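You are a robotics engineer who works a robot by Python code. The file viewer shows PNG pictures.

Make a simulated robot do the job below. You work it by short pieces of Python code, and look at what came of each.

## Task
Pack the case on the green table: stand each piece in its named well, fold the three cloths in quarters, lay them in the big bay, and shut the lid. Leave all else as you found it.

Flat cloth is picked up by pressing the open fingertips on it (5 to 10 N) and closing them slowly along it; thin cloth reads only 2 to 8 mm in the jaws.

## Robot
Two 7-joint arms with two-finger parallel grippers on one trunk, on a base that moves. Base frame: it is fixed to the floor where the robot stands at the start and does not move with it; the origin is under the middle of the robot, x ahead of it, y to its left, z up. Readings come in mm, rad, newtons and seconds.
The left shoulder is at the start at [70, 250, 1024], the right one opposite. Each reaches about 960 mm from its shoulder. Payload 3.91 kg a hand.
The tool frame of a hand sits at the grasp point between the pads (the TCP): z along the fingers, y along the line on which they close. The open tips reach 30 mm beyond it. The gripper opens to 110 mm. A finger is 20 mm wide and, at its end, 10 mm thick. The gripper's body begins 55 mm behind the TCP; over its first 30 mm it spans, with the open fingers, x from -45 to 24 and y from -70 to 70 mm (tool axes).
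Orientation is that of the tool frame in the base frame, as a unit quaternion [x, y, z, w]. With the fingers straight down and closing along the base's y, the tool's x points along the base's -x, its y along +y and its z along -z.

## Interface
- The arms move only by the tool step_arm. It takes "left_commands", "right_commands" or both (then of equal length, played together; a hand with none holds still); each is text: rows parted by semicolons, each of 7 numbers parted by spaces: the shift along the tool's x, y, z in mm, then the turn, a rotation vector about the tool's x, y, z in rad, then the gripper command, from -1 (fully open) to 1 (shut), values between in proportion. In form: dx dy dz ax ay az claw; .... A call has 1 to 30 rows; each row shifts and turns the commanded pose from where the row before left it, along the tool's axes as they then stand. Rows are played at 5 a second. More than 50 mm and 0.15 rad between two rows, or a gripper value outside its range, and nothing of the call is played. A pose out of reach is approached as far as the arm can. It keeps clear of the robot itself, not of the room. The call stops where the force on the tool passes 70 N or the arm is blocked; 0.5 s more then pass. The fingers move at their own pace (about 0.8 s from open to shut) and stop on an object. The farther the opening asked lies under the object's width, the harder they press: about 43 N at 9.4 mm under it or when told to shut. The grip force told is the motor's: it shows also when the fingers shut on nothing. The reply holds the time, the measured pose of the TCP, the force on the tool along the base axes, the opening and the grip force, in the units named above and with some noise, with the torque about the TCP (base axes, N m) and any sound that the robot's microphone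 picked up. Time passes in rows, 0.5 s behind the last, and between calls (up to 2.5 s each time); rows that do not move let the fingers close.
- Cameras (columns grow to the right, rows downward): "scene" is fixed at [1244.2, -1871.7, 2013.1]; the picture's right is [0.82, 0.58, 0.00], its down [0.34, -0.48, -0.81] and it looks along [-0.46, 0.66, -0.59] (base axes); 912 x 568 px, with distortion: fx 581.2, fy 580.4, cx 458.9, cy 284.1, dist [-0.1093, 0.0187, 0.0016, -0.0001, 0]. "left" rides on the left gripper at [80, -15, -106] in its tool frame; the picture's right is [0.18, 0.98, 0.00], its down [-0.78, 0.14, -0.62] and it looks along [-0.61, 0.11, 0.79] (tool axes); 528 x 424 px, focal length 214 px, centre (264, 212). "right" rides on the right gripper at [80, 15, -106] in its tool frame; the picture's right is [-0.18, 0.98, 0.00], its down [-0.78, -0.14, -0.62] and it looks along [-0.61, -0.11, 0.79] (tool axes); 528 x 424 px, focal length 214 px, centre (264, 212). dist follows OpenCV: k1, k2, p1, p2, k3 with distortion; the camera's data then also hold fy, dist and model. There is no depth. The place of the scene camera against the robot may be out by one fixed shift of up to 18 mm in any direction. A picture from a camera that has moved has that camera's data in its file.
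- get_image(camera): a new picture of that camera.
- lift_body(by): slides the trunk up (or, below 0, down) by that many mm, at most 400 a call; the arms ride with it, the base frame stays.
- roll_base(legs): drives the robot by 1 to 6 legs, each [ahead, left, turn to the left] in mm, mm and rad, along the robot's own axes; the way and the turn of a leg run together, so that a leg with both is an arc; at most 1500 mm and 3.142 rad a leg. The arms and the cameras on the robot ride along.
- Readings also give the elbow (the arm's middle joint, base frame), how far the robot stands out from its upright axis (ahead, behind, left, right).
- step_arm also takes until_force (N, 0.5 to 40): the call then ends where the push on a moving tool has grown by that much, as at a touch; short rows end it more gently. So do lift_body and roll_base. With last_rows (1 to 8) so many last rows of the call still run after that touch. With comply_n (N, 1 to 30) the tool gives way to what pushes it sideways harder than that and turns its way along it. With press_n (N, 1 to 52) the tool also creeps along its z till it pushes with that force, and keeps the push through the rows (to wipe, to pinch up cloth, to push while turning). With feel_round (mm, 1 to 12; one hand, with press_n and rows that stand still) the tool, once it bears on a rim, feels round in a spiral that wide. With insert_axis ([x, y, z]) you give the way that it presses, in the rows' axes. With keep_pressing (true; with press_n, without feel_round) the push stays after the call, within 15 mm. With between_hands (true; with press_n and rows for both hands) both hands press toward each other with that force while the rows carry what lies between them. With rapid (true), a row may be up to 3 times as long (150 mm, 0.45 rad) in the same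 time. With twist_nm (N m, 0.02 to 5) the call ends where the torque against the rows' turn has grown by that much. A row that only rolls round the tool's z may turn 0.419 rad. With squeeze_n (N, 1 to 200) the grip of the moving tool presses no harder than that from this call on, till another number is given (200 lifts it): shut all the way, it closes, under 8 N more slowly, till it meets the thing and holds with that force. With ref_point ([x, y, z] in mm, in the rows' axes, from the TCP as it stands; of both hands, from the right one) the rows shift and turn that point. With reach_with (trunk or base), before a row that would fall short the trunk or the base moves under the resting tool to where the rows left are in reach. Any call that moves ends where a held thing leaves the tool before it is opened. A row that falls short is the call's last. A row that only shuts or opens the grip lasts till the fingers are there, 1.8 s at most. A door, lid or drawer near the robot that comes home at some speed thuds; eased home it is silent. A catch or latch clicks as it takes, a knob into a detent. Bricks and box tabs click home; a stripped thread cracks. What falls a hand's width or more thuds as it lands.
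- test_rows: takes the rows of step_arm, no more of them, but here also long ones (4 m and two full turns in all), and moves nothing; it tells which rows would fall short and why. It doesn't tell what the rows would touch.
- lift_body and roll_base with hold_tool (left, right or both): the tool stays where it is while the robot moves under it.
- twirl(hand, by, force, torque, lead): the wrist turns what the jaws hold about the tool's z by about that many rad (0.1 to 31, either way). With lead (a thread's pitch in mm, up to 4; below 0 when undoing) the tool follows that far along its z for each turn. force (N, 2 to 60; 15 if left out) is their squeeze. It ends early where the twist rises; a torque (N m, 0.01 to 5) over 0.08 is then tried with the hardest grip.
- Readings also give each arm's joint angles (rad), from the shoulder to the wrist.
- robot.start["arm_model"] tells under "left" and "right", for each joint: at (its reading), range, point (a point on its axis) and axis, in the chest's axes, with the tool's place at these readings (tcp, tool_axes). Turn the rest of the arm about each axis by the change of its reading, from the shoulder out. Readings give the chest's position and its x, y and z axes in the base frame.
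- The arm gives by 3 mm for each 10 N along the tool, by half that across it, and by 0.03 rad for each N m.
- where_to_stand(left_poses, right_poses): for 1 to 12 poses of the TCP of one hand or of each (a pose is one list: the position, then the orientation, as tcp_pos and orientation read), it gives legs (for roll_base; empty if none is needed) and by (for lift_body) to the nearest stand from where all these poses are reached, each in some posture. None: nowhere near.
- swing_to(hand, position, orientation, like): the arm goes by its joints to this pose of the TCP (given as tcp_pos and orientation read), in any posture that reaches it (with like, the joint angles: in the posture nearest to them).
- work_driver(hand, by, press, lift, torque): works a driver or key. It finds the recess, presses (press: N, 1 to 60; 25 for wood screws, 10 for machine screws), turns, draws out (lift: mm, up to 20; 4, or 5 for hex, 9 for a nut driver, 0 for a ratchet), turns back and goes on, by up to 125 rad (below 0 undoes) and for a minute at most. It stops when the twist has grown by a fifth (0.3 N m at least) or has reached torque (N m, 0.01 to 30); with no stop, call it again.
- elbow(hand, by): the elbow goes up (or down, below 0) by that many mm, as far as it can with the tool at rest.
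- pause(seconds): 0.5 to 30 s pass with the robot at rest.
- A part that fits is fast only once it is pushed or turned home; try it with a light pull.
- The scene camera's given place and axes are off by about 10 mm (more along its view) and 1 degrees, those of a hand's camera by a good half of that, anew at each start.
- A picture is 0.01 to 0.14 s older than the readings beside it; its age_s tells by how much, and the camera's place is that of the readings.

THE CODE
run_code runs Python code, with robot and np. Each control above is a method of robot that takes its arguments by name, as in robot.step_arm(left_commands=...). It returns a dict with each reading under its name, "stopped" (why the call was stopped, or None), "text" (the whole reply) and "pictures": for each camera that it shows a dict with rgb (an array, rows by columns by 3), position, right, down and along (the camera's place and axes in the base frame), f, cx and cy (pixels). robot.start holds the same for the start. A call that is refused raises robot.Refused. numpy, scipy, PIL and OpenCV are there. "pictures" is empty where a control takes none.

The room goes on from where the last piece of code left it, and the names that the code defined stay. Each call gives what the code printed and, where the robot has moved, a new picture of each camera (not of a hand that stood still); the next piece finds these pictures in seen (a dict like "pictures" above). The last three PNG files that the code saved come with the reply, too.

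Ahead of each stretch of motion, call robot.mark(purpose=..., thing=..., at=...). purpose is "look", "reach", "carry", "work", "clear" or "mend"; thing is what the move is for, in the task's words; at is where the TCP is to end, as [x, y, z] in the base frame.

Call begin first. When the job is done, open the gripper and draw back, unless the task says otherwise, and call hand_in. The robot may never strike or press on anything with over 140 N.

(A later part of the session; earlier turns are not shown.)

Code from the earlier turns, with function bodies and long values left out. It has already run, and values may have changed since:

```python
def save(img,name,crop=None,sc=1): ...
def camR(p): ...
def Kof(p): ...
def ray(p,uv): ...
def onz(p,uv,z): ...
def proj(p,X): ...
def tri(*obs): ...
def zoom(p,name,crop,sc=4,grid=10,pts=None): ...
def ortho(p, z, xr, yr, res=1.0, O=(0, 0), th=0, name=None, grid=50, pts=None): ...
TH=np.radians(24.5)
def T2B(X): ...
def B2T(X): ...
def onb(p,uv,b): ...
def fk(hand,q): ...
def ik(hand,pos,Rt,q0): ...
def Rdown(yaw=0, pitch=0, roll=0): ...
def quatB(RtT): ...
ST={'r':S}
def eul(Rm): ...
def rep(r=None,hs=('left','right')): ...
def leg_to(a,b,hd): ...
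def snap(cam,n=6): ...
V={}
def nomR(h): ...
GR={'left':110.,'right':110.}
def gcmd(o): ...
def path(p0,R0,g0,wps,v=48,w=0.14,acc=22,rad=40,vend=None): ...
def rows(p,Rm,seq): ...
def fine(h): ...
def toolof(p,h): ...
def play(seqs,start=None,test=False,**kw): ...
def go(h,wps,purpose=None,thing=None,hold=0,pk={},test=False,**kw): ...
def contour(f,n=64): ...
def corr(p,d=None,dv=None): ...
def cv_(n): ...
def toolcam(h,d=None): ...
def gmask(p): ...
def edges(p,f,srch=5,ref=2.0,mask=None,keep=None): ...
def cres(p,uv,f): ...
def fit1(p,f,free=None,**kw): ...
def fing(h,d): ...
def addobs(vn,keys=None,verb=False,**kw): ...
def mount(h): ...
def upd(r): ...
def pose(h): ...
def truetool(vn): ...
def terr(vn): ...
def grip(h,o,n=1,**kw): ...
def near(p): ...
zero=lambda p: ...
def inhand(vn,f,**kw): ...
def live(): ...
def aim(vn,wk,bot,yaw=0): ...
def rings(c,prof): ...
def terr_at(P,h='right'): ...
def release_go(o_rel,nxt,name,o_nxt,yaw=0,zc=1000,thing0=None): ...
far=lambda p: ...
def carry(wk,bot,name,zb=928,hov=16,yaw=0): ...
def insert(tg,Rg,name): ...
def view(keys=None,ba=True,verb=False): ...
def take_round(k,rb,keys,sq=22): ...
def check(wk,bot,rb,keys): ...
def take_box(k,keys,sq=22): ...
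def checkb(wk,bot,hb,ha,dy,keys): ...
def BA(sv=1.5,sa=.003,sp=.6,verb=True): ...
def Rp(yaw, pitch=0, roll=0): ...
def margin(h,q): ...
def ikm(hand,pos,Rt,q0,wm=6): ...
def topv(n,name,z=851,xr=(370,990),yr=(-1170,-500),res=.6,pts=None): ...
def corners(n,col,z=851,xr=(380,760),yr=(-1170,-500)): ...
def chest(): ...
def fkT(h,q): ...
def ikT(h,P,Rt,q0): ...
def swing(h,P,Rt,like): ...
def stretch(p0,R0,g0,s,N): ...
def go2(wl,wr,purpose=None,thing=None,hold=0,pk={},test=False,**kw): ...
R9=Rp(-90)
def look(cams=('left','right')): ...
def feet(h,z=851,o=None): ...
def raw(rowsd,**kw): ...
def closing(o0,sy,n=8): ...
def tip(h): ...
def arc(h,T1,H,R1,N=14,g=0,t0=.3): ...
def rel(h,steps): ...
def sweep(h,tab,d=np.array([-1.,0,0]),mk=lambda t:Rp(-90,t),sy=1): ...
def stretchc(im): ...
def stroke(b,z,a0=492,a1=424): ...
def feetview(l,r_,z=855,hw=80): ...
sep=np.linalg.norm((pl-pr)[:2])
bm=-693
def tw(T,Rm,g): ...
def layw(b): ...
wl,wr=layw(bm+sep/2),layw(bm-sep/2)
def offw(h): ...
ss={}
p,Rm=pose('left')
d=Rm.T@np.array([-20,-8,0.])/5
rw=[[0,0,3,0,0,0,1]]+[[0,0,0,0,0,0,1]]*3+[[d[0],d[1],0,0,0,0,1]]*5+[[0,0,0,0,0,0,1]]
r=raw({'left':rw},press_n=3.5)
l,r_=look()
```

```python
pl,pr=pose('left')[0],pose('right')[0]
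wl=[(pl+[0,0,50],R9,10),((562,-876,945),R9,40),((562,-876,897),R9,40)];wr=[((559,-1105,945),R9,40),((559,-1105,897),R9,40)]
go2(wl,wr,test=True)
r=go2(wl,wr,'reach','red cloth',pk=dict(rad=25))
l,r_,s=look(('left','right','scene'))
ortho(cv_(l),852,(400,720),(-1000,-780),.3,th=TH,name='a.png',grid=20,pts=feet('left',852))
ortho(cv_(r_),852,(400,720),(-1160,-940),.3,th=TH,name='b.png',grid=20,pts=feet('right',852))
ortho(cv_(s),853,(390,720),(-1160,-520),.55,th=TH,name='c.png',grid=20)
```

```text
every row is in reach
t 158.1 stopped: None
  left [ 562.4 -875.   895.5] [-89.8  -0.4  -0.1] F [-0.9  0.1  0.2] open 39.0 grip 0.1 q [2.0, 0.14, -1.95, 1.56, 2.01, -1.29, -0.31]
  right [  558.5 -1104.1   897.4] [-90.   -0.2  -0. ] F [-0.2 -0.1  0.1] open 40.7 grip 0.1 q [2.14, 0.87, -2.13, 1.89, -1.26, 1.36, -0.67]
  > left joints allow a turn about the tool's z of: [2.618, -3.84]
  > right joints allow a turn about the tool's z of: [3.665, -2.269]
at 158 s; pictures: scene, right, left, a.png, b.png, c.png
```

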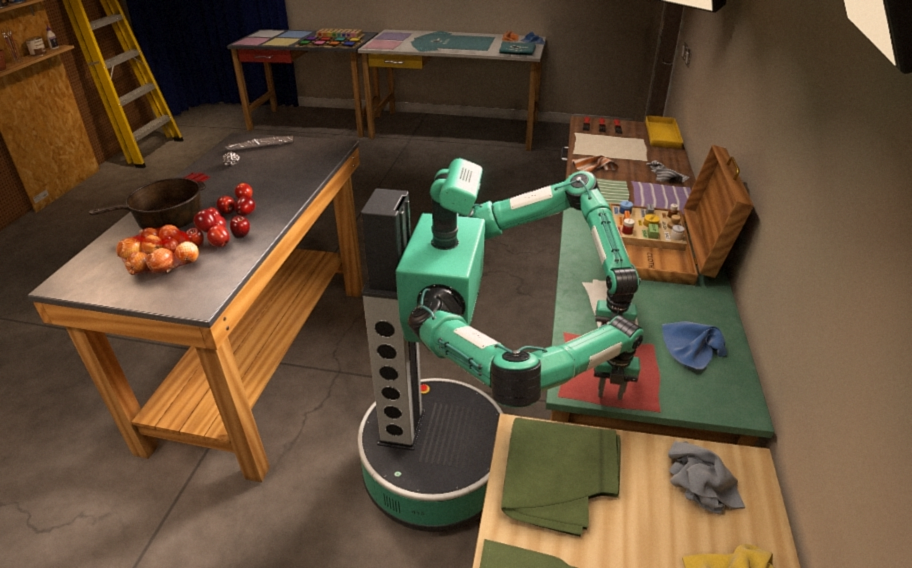

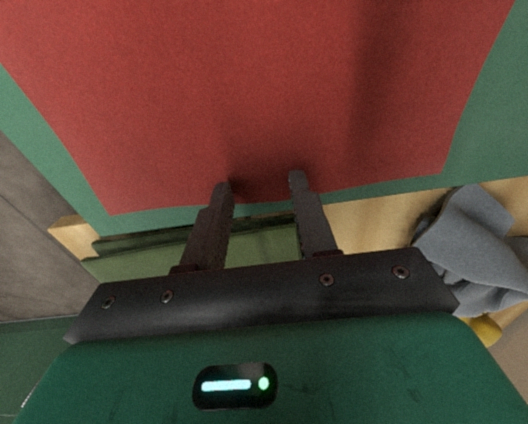

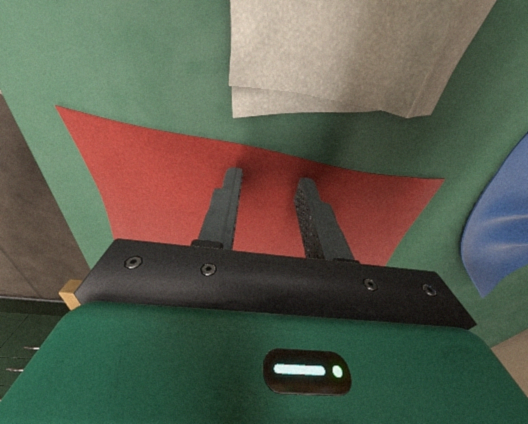

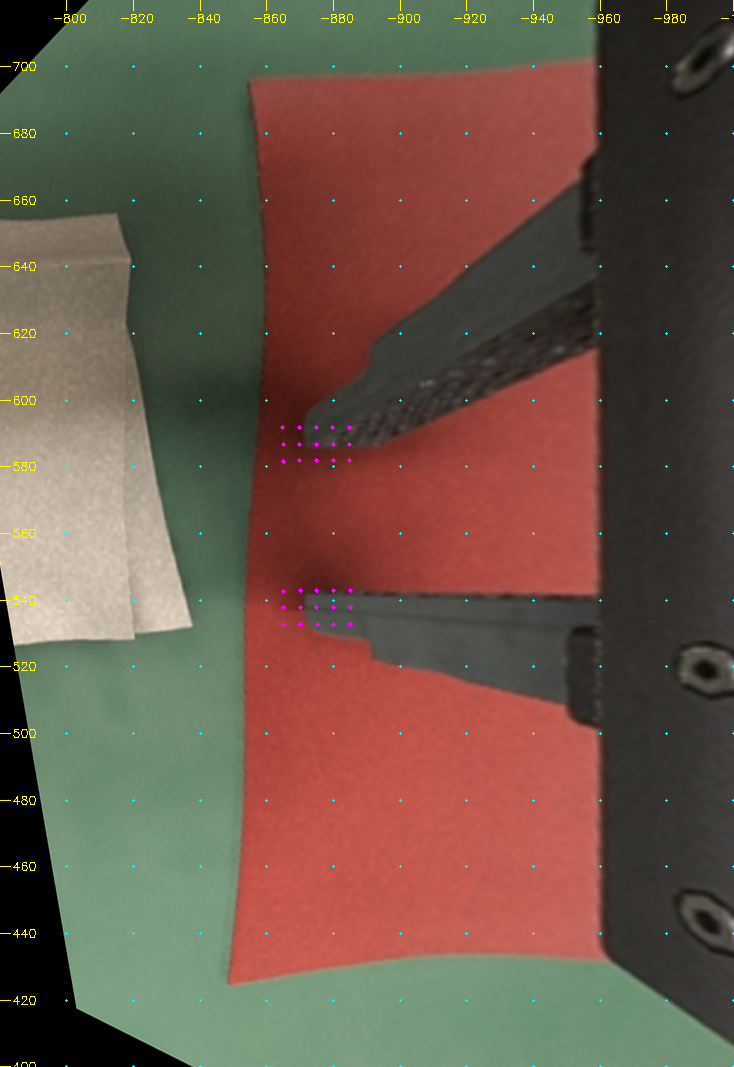

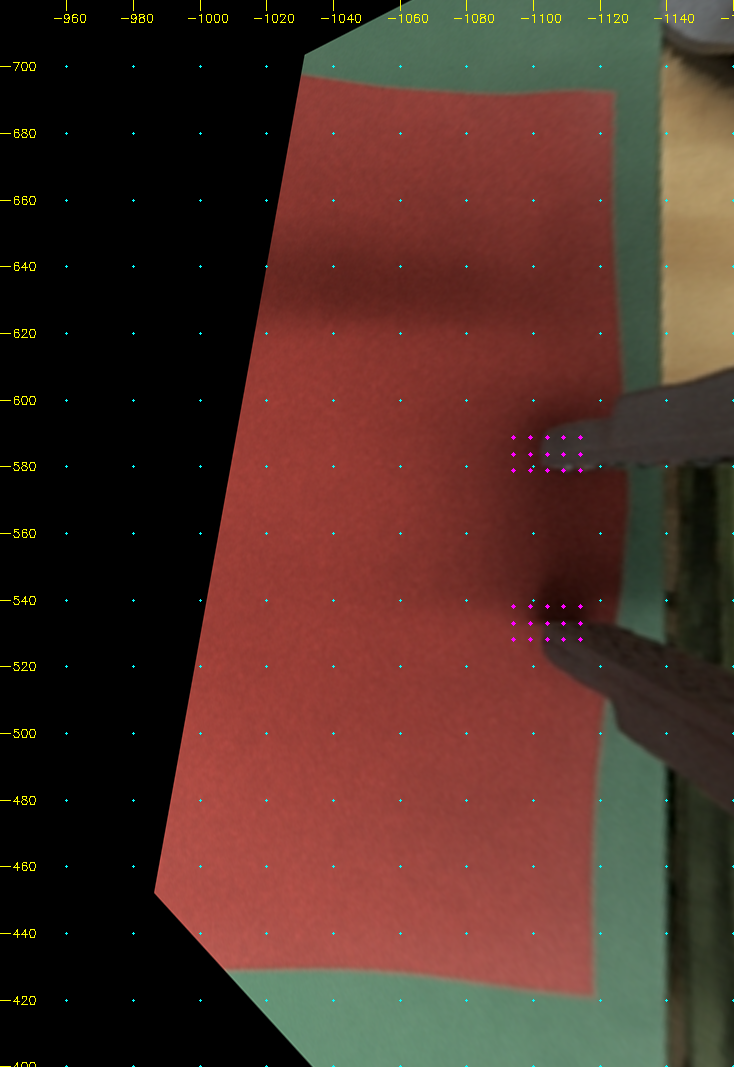

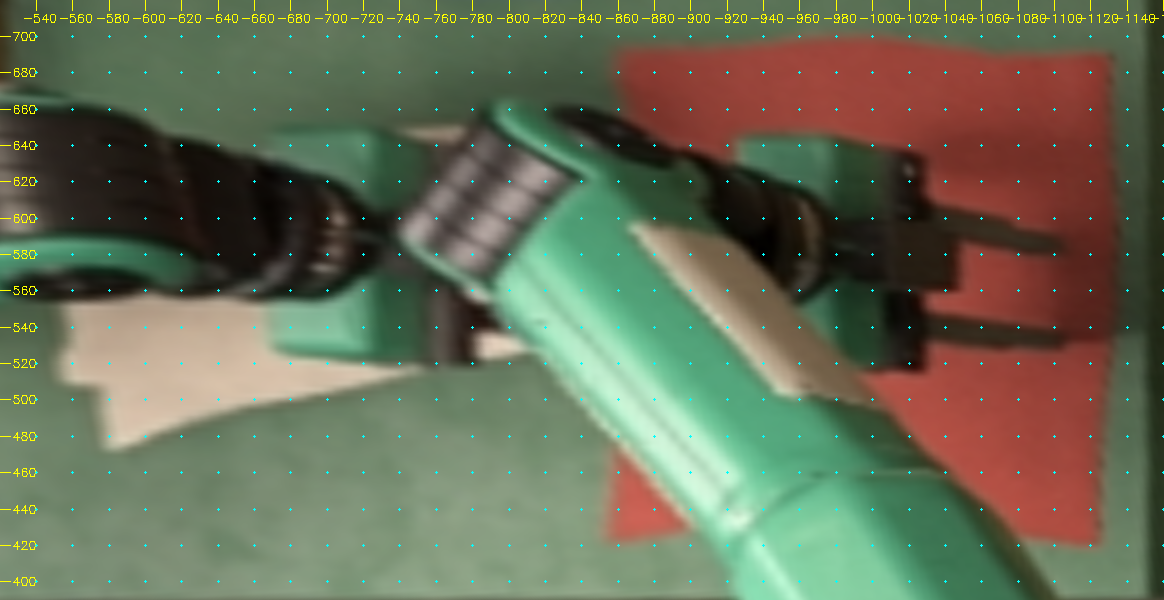

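```python
def closing(o0,sy=0,n=8,sx=0):
    return [[sx/n+(.15 if i%2 else -.15),sy/n,0,0,0,0,gcmd(o0*(1-(i+1)/n))] for i in range(n)]+[[.1,0,0,0,0,0,1],[-.1,0,0,0,0,0,1]]
g=gcmd(40)
robot.mark(purpose='work',thing='red cloth',at=[float(x) for x in T2B([558,-1104,883])])
dn=lambda d:[[0,0,d*.65,0,0,0,g],[0,0,d*.35,0,0,0,g]]+[[0,0,0,0,0,0,g]]*4
r=raw({'left':dn(10),'right':dn(12.5)},press_n=7,keep_pressing=True)
print(r['left_moment'],r['right_moment'])
if min(r['left_contact_force'][2],r['right_contact_force'][2])>4:
    r=raw({'left':closing(40),'right':closing(40)},press_n=7)
l,r_=look();zoom(V[l],'a.png',(160,100,360,260),4);zoom(V[r_],'b.png',(160,100,360,260),4)
```

```text
t 159.4 stopped: None
  left [ 562.  -875.4  884.1] [-89.7  -0.3   0.2] F [-0.3 -1.5  6.6] open 39.0 grip 0.1 q [1.98, 0.14, -1.96, 1.57, 1.99, -1.28, -0.3]
  right [  558.7 -1103.7   883.1] [-90.  -0.   0.] F [-0.1 -0.   8.1] open 39.7 grip 0.0 q [2.11, 0.87, -2.14, 1.89, -1.29, 1.34, -0.66]
  > left joints allow a turn about the tool's z of: [2.618, -3.665]
  > right joints allow a turn about the tool's z of: [3.665, -2.269]
[0.06, -0.2, -0.02] [-0.02, 0.02, 0.0]
t 182.0 stopped: None
  left [ 561.7 -875.6  884.1] [-89.8  -0.5   0.1] F [-0.3  0.7  6.7] open 2.3 grip 43.6 q [1.98, 0.14, -1.96, 1.56, 1.99, -1.28, -0.3]
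  right [  558.2 -1103.4   883.1] [-90.2   0.    0.2] F [-0.6 -0.6  6.9] open 2.3 grip 43.0 q [2.11, 0.87, -2.14, 1.89, -1.29, 1.34, -0.65]
  > left joints allow a turn about the tool's z of: [2.618, -3.665]
  > right joints allow a turn about the tool's z of: [3.665, -2.269]
at 182 s; pictures: scene, right, left, a.png, b.png
```

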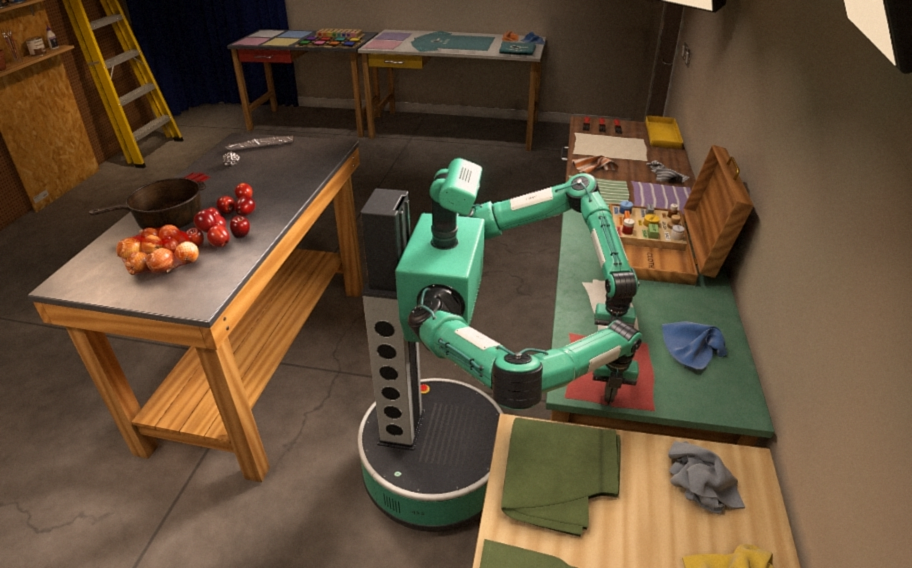

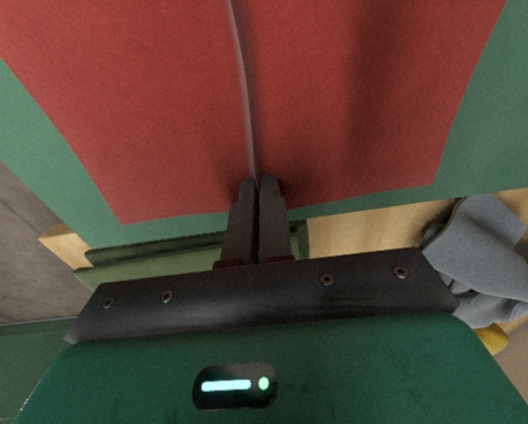

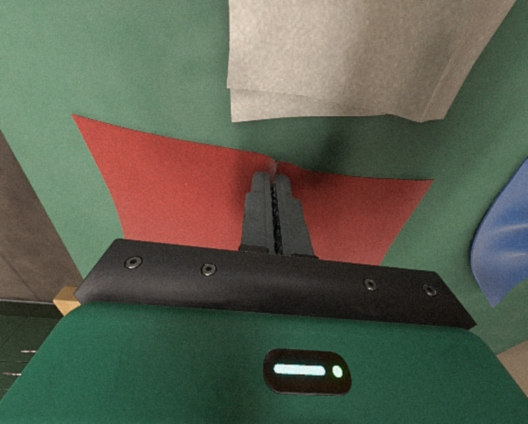

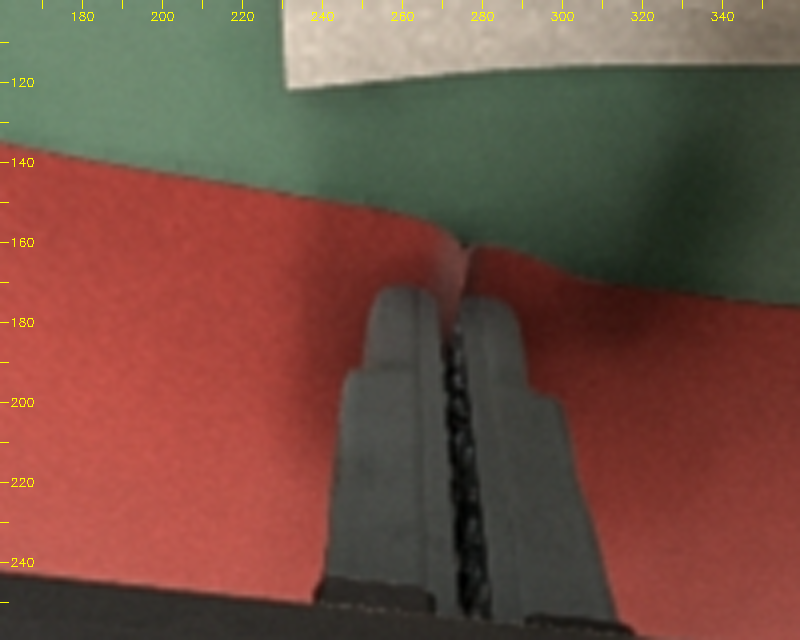

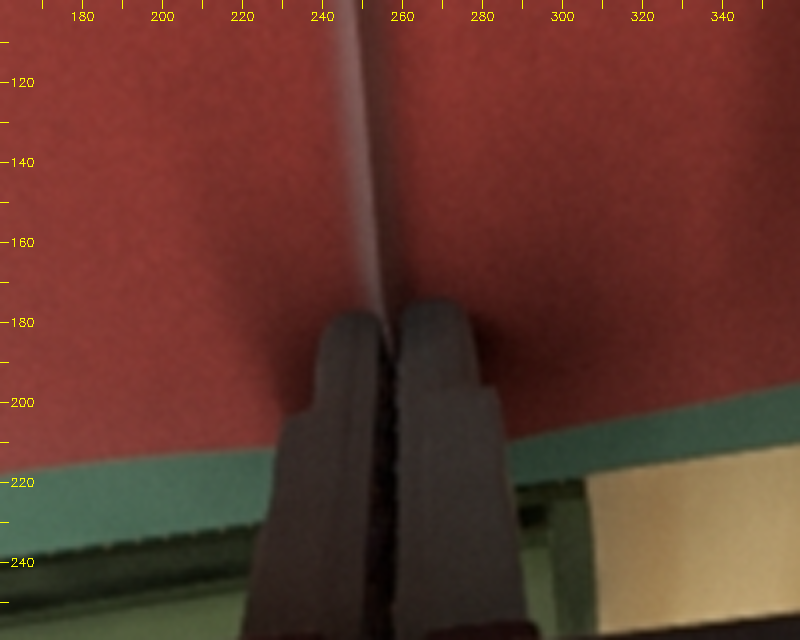

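```python
def closing(o0,sy,n=7):
    return [[0,sy/(n+1),0,0,0,0,gcmd(max(0,o0*(1-(i+1)/n)))] for i in range(n+1)]
bl,br=tip('left')[1],tip('right')[1]
upw=lambda b:[tw((552,b,935),R9,0),tw((505,b,988),R9,0),tw((458,b,988),R9,0)]
r=go2(upw(bl),upw(br),'work','red cloth',pk=dict(v=28,acc=12,rad=35))
l,s=look(('left','scene'));zoom(V[l],'a.png',(200,60,340,200),6);zoom(V[s],'c.png',(540,300,640,420),7)
```

```text
t 184.3 stopped: None
  left [ 458.6 -874.  1015.3] [-89.8   0.2  -0.4] F [-1.  -1.4  0.1] open 2.3 grip 43.3 q [2.21, 0.22, -1.79, 1.77, 2.18, -1.4, -0.15]
  right [  458.3 -1103.9  1014.8] [-90.   -0.1   0.1] F [-0.1  0.4  0.4] open 2.3 grip 42.7 q [2.39, 0.99, -2.02, 2.09, -1.09, 1.59, -0.55]
  > left joints allow a turn about the tool's z of: [2.967, -3.665]
  > right joints allow a turn about the tool's z of: [3.665, -2.443]
at 185 s; pictures: scene, right, left, a.png, c.png
```

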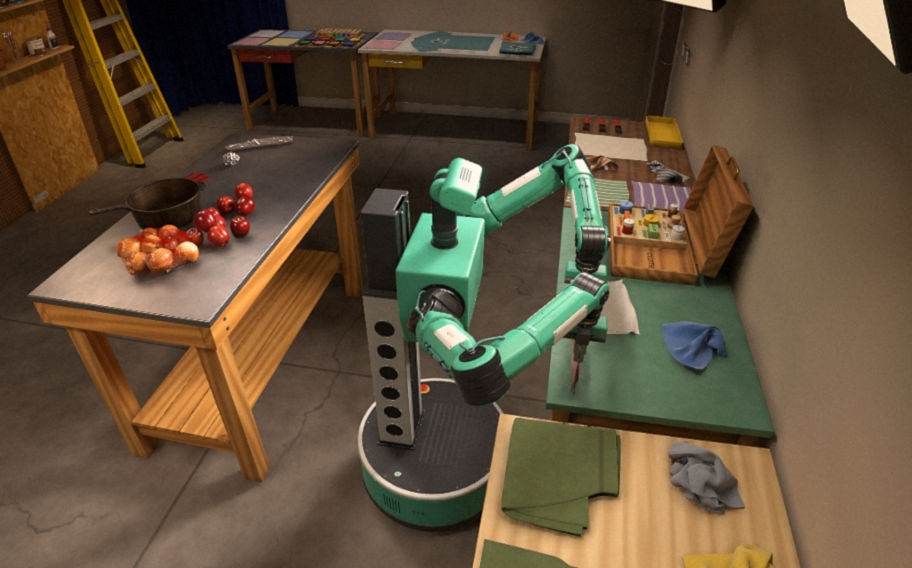

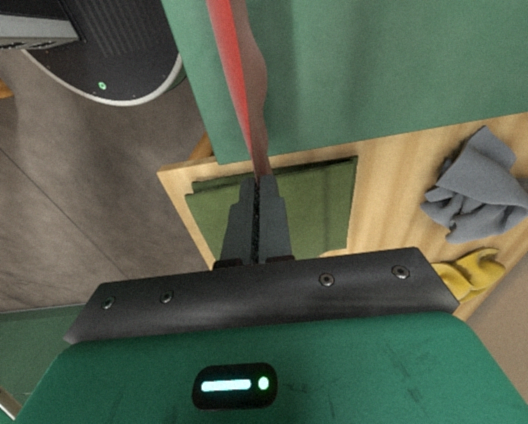

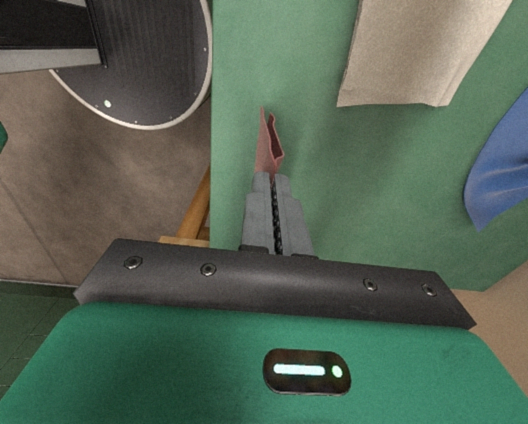

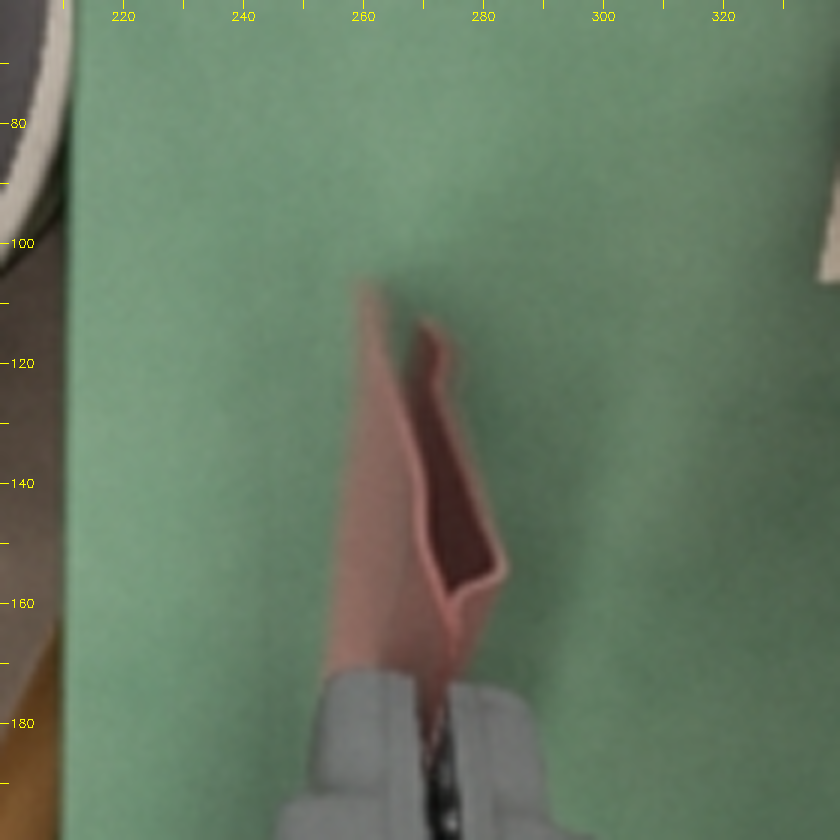

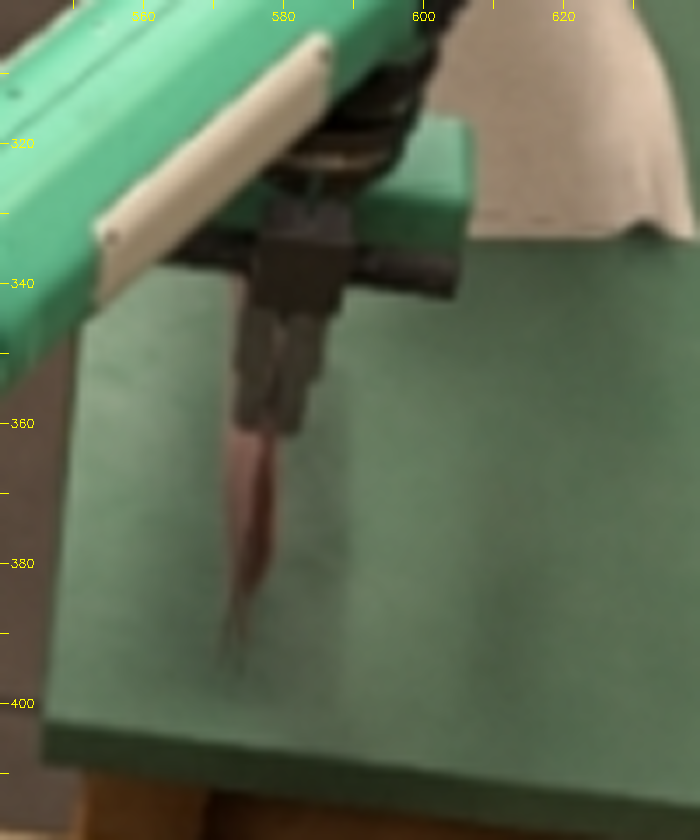

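```python
def layw(b,a1=592): return [tw((a1-116,b,962),R9,0),tw((a1-62,b,902),Rp(-90,-10),0),tw((a1-20,b,873),Rp(-90,-22),0),tw((a1,b,864),Rp(-90,-30),0)]
def layseq(h,b,a1):
    s=path(*pose(h),0,layw(b,a1),v=26,acc=11,rad=30);Rm=s[-1][1];T=np.array([a1,b,864.])
    w0=tw(T+[1,0,3],Rm,14)
    return s+[s[-1],w0]+path(*w0,[tw(T+[14,0,28],Rm,20),tw(T+[10,0,70],Rp(-90,-12),36)],v=30,acc=14,rad=20)
ss={'left':layseq('left',bl,592),'right':layseq('right',br,592)};print(len(ss['left']))
play(ss,test=True)
robot.mark(purpose='work',thing='red cloth',at=[float(x) for x in T2B(ss['right'][-1][0])])
r=play(ss);rep(r)
l,r_,s=look(('left','right','scene'))
ortho(cv_(l),855,(430,680),(-1160,-820),.3,th=TH,name='a.png',grid=20)
ortho(cv_(r_),855,(430,680),(-1160,-820),.3,th=TH,name='b.png',grid=20)
ortho(cv_(s),853,(390,720),(-1160,-520),.55,th=TH,name='c.png',grid=50)
```

```text
17
every row is in reach
t 190.0 stopped: None
  left [ 608.6 -875.7  963.8] [-90.2   0.2 -11.8] F [-1.  -0.2 -0.1] open 34.2 grip 0.0 q [1.97, 0.08, -1.87, 1.2, 2.21, -1.59, -0.56]
  right [  608.1 -1103.1   962.7] [-90.   -0.1 -12.2] F [-0.3 -0.3 -0.3] open 37.0 grip 0.0 q [2.12, 0.71, -2.07, 1.53, -1.02, 1.63, -0.86]
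  > left joints allow a turn about the tool's z of: [2.443, -3.84]
  > right joints allow a turn about the tool's z of: [4.014, -2.269]
at 190 s; pictures: scene, right, left, a.png, b.png, c.png
```

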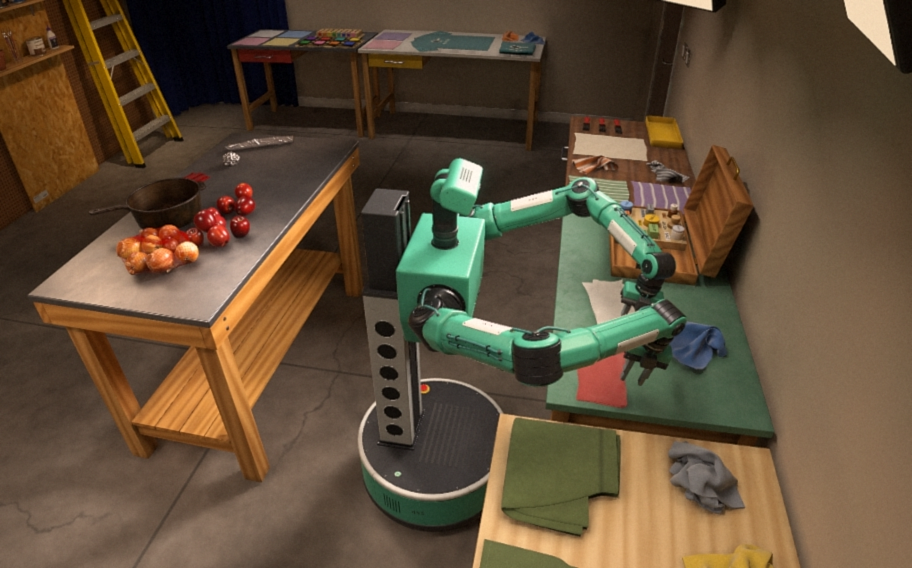

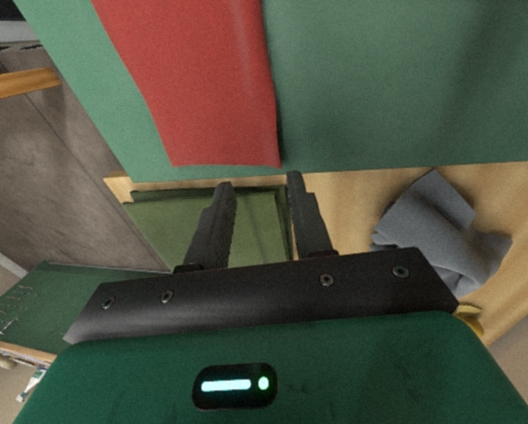

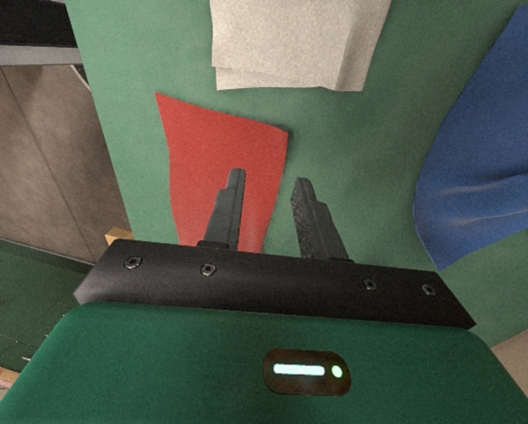

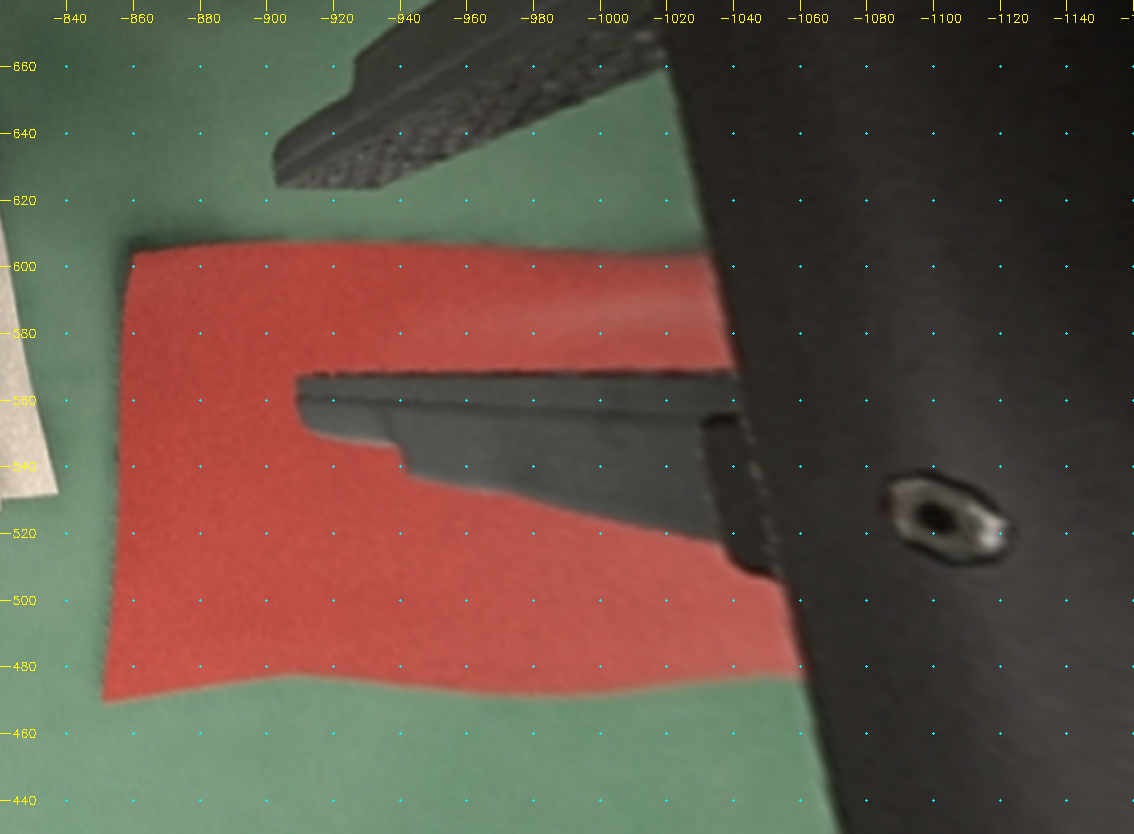

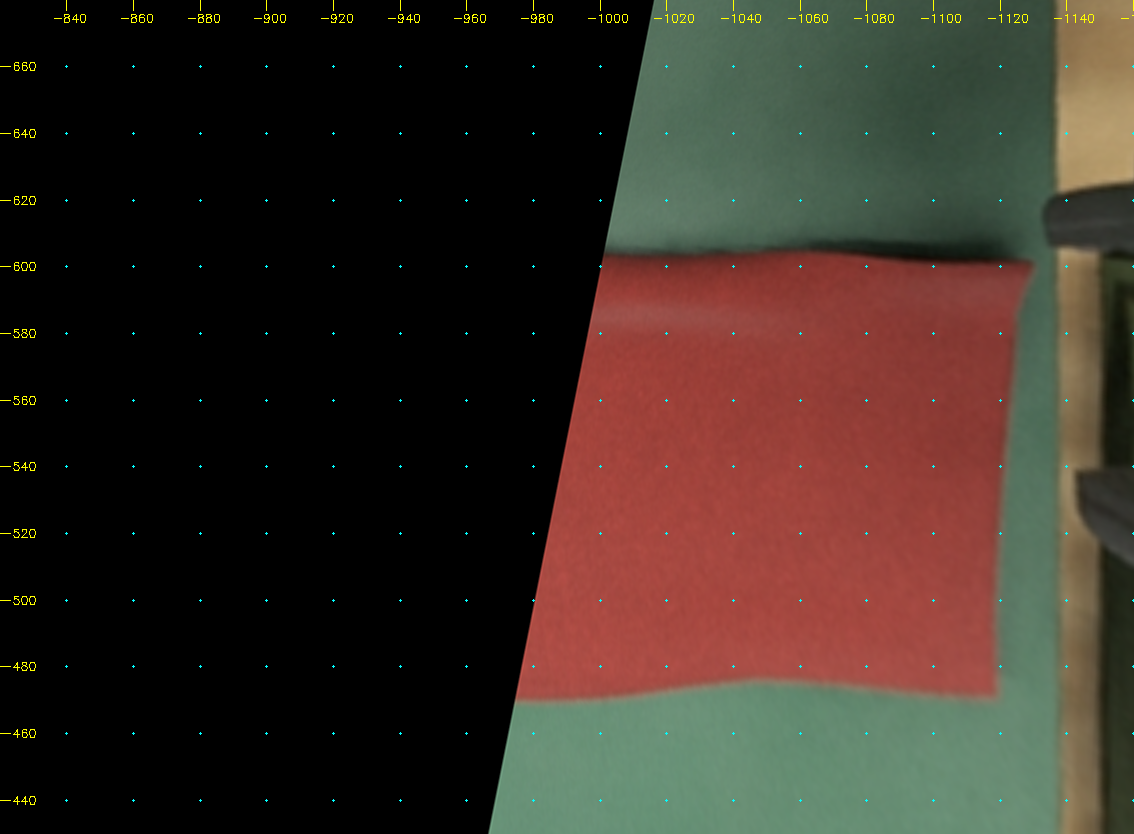

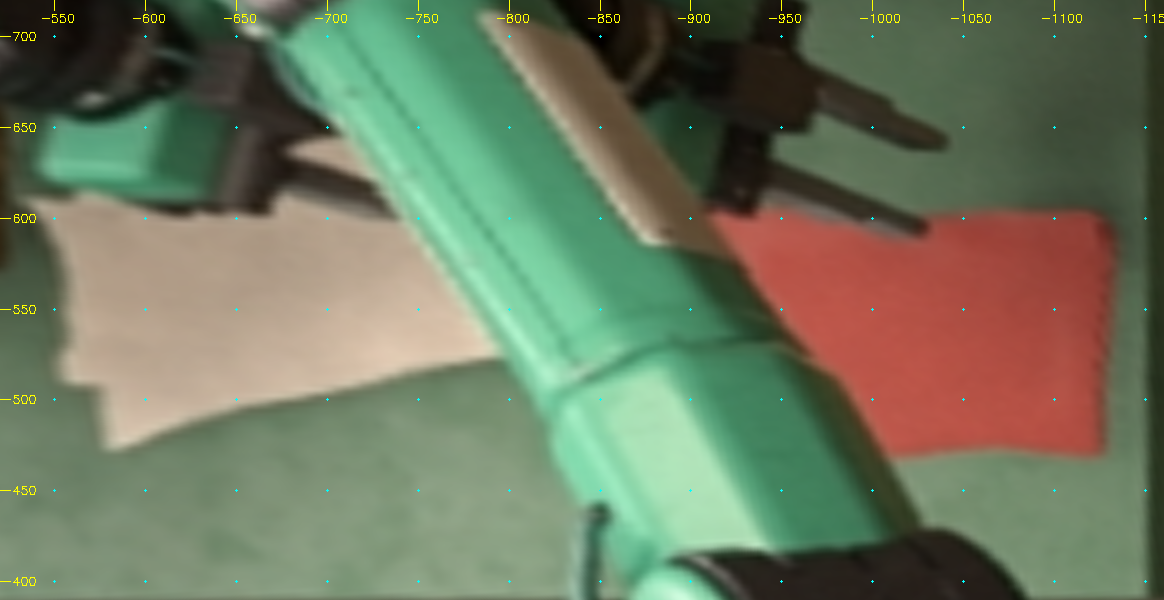

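```python
from scipy.spatial import cKDTree
def boxpts(x,y,z,st=8):
    g=np.stack(np.meshgrid(*[np.linspace(a,b,max(2,int((b-a)/st)+1)) for a,b in (x,y,z)],indexing='ij'),-1).reshape(-1,3);return g
def handpts(h,o=40):
    s=1 if h=='right' else -1
    P=[boxpts((-45,24),(-70,70),(-85,-55)),boxpts((-45,40),(-70,70),(-120,-85)),boxpts((40,102),(15*s-24,15*s+24),(-135,-88)),boxpts((-10,10),(-o/2-15,o/2+15),(-55,30),5),boxpts((-45,45),(-45,45),(-235,-120),12)]
    return np.concatenate(P)
def clear(ss):
    out=[]
    for (pl,Rl,ol),(pr,Rr,o_) in zip(ss['left'],ss['right']):
        A=pl+handpts('left',ol)@Rl.T;B=pr+handpts('right',o_)@Rr.T;out.append(cKDTree(A).query(B)[0].min())
    return np.round(out).astype(int)
def seq2(wl,wr,pk={}):
    ss={h:path(*pose(h),GR[h],w,**pk) for h,w in (('left',wl),('right',wr))};N=max(len(s) for s in ss.values())
    return {h:stretch(*pose(h),GR[h],s,N) for h,s in ss.items()}
RF,RN=Rp(0,-8),Rp(0,28)
wl=[tw((612,-905,950),Rp(-35,-10),40),tw((590,-991,900),RF,40),tw((589,-991,876),RF,40)]
wr=[tw((490,-1085,945),Rp(-40,12),40),tw((472,-990,900),RN,40),tw((480,-985.5,876),RN,40)]
ss=seq2(wl,wr,dict(w=.145,rad=30));print(len(ss['left']),clear(ss));play(ss,test=True)
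```

```text
14 [75 58 34 50 59 77 89 80 52 35 28 42 43 38]
every row is in reach
at 190 s; pictures: scene
```

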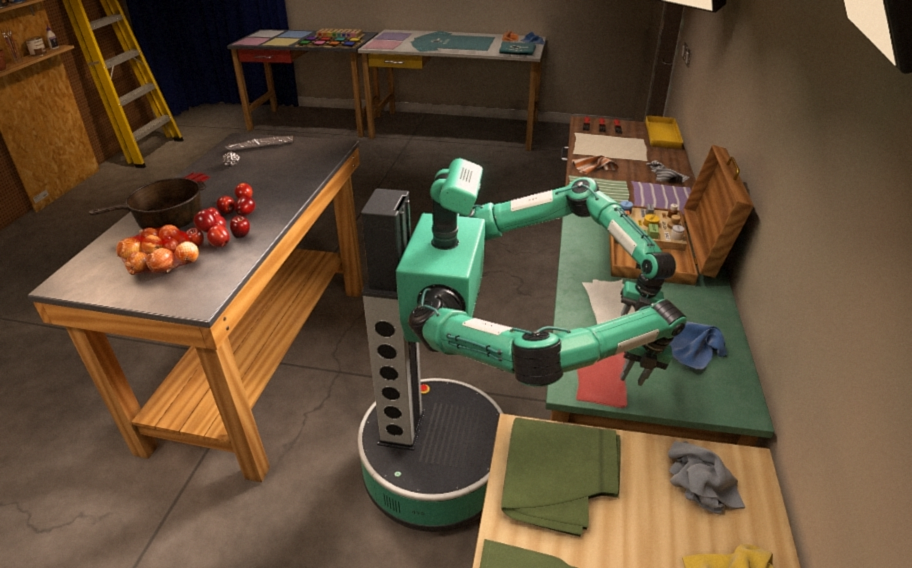

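```python
wl=[tw((612,-905,950),Rp(-35,-10),46),tw((594,-991,900),RF,46),tw((589,-991,876),RF,46)]
wr=[tw((486,-1088,945),Rp(-40,12),46),tw((468,-990,900),RN,46),tw((478,-985.5,876),RN,46)]
r=go2(wl,wr,'reach','red cloth',pk=dict(w=.145,rad=30))
def landing(h,z):
    p,Rm=pose(h);o=ST['r'][h+'_opening']/2
    P=np.array([p+Rm@[x,s*y,30] for s in (1,-1) for y in np.linspace(o,o+10,3) for x in np.linspace(-10,10,5)])
    d=(P[:,2].min()-z)/-Rm[2,2];return P+Rm[:,2]*d,d
def feetview(l,r_,z=855,hw=80):
    for n,h,nm in ((l,'left','a.png'),(r_,'right','b.png')):
        P,d=landing(h,z);print(h,'gap along the tool',round(d,1));p=P.mean(0).round(-1).astype(int)
        ortho(cv_(n),z,(p[0]-hw,p[0]+hw),(p[1]-hw,p[1]+hw),hw/400,th=TH,name=nm,grid=20,pts=P)
l,r_=look();feetview(l,r_,hw=150)
```

```text
t 193.3 stopped: None
  left [ 592.6 -991.5  905.8] [-0.1 -8.1 -0. ] F [-1.2 -0.1  0.3] open 46.2 grip 0.1 q [1.96, -0.2, -2.01, 1.05, 2.29, -1.42, 1.06]
  right [ 463.4 -985.8  901.7] [ 0.1 28.2 -0.2] F [-0.3 -0.5 -0.1] open 44.1 grip 0.1 q [2.15, 0.73, -2.02, 2.4, -1.83, 1.28, -1.43]
  > left joints allow a turn about the tool's z of: [4.189, -2.094]
  > right joints allow a turn about the tool's z of: [4.538, -1.571]
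left gap along the tool 19.9
right gap along the tool 17.5
at 193 s; pictures: scene, right, left, a.png, b.png
```

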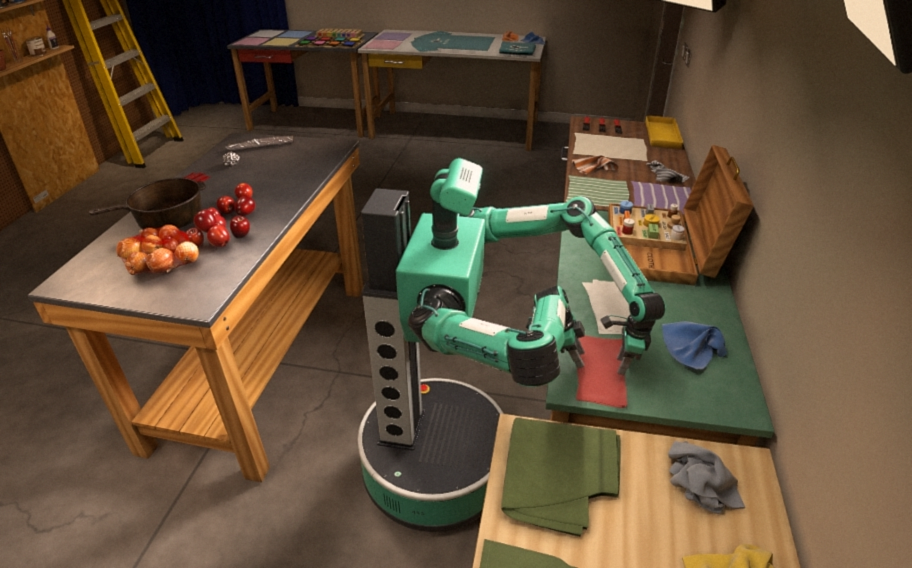

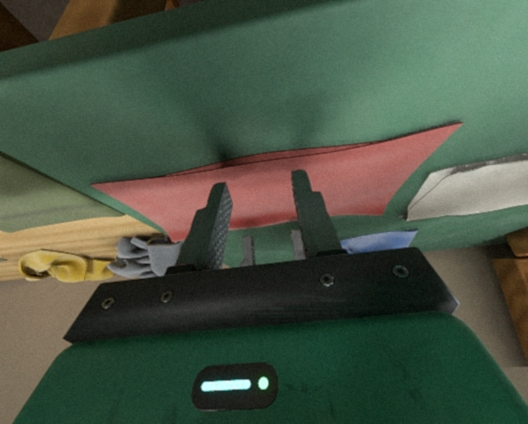

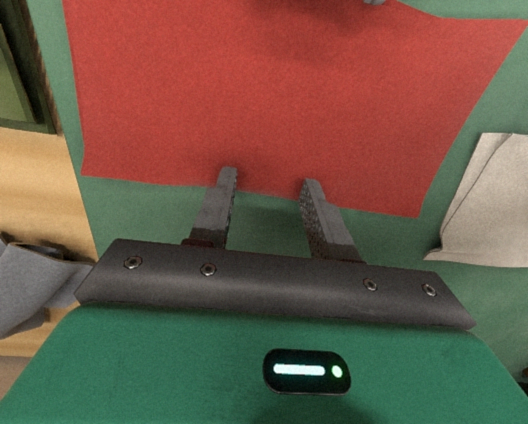

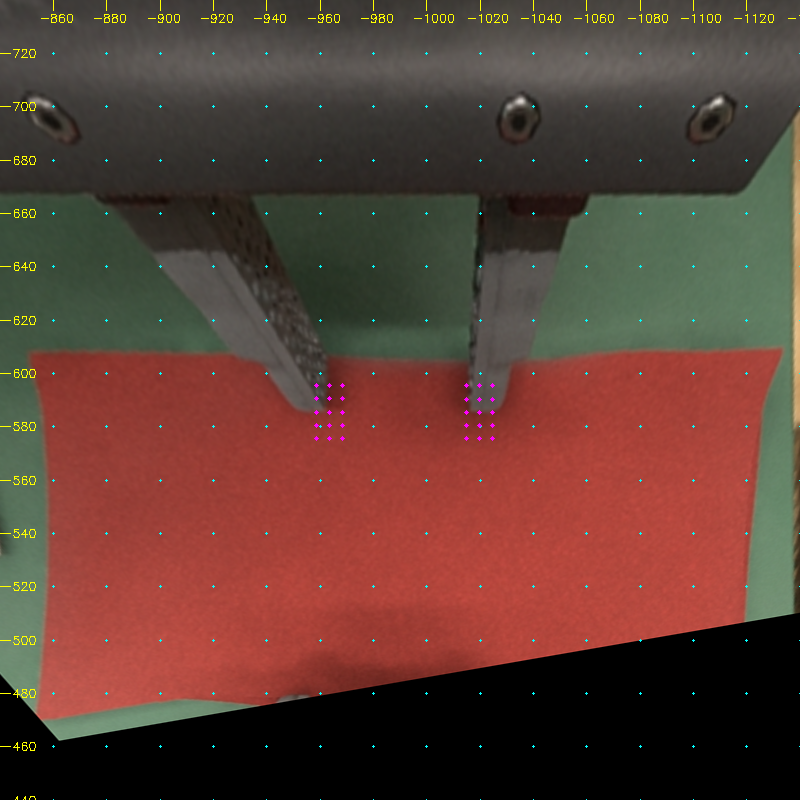

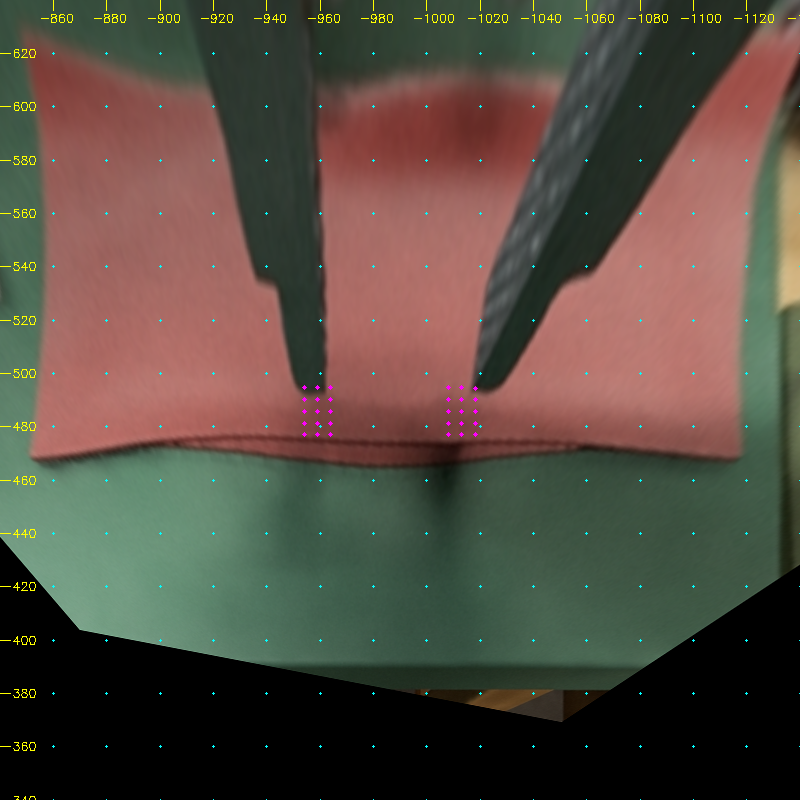

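```python
def pinch2(dl,dr,o,sy,thing,xl=0,xr=0,yl=0,yr=0,f=7,purpose='work',syr=None):
    g=gcmd(o);P,_=landing('right',853)
    robot.mark(purpose=purpose,thing=thing,at=[float(x) for x in T2B(P.mean(0)-pose('right')[1][:,2]*30)])
    dn=lambda d,x,y:[[x,y,d*.6,0,0,0,g],[0,0,d*.3,0,0,0,g],[0,0,d*.1,0,0,0,g]]+[[0,0,0,0,0,0,g]]*4
    r=raw({'left':dn(dl,xl,yl),'right':dn(dr,xr,yr)},press_n=f,keep_pressing=True);print(B2T(r['left_moment']).round(2).tolist(),B2T(r['right_moment']).round(2).tolist())
    if min(r['left_contact_force'][2],r['right_contact_force'][2])>3.5:
        r=raw({'left':closing(o,sy,8),'right':closing(o,sy if syr is None else syr,8)},press_n=f)
    return r
r=pinch2(16,14,46,-20,'red cloth',xr=1.5)
l,r_=look();zoom(V[l],'a.png',(120,0,420,260),3.5);zoom(V[r_],'b.png',(140,100,380,260),5)
```

```text
t 194.8 stopped: None
  left [ 590.1 -991.5  885.6] [ 0.1 -7.6 -0. ] F [ 0.4 -0.4  7.1] open 46.2 grip 0.2 q [1.93, -0.2, -2.01, 1.07, 2.27, -1.39, 1.07]
  right [ 471.7 -985.7  884.9] [ 0.  28.4 -0. ] F [-2.3 -0.4  7.7] open 44.1 grip 0.0 q [2.1, 0.73, -2.04, 2.38, -1.89, 1.26, -1.42]
  > left joints allow a turn about the tool's z of: [4.189, -2.094]
  > right joints allow a turn about the tool's z of: [4.538, -1.745]
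[0.07, -0.24, -0.03] [0.1, -0.01, 0.04]
t 197.1 stopped: None
  left [  590.1 -1010.2   885.6] [ 0.3 -7.7  0.2] F [-2.1  1.7  7.5] open 2.1 grip 38.7 q [1.92, -0.25, -2.0, 1.0, 2.26, -1.42, 1.07]
  right [  472.8 -1004.9   884.5] [ 0.2 28.4 -0.3] F [0.4 1.1 7.4] open 3.0 grip 43.0 q [2.11, 0.79, -2.06, 2.4, -1.9, 1.26, -1.47]
  > left joints allow a turn about the tool's z of: [4.189, -2.094]
  > right joints allow a turn about the tool's z of: [4.712, -1.571]
at 197 s; pictures: scene, right, left, a.png, b.png
```

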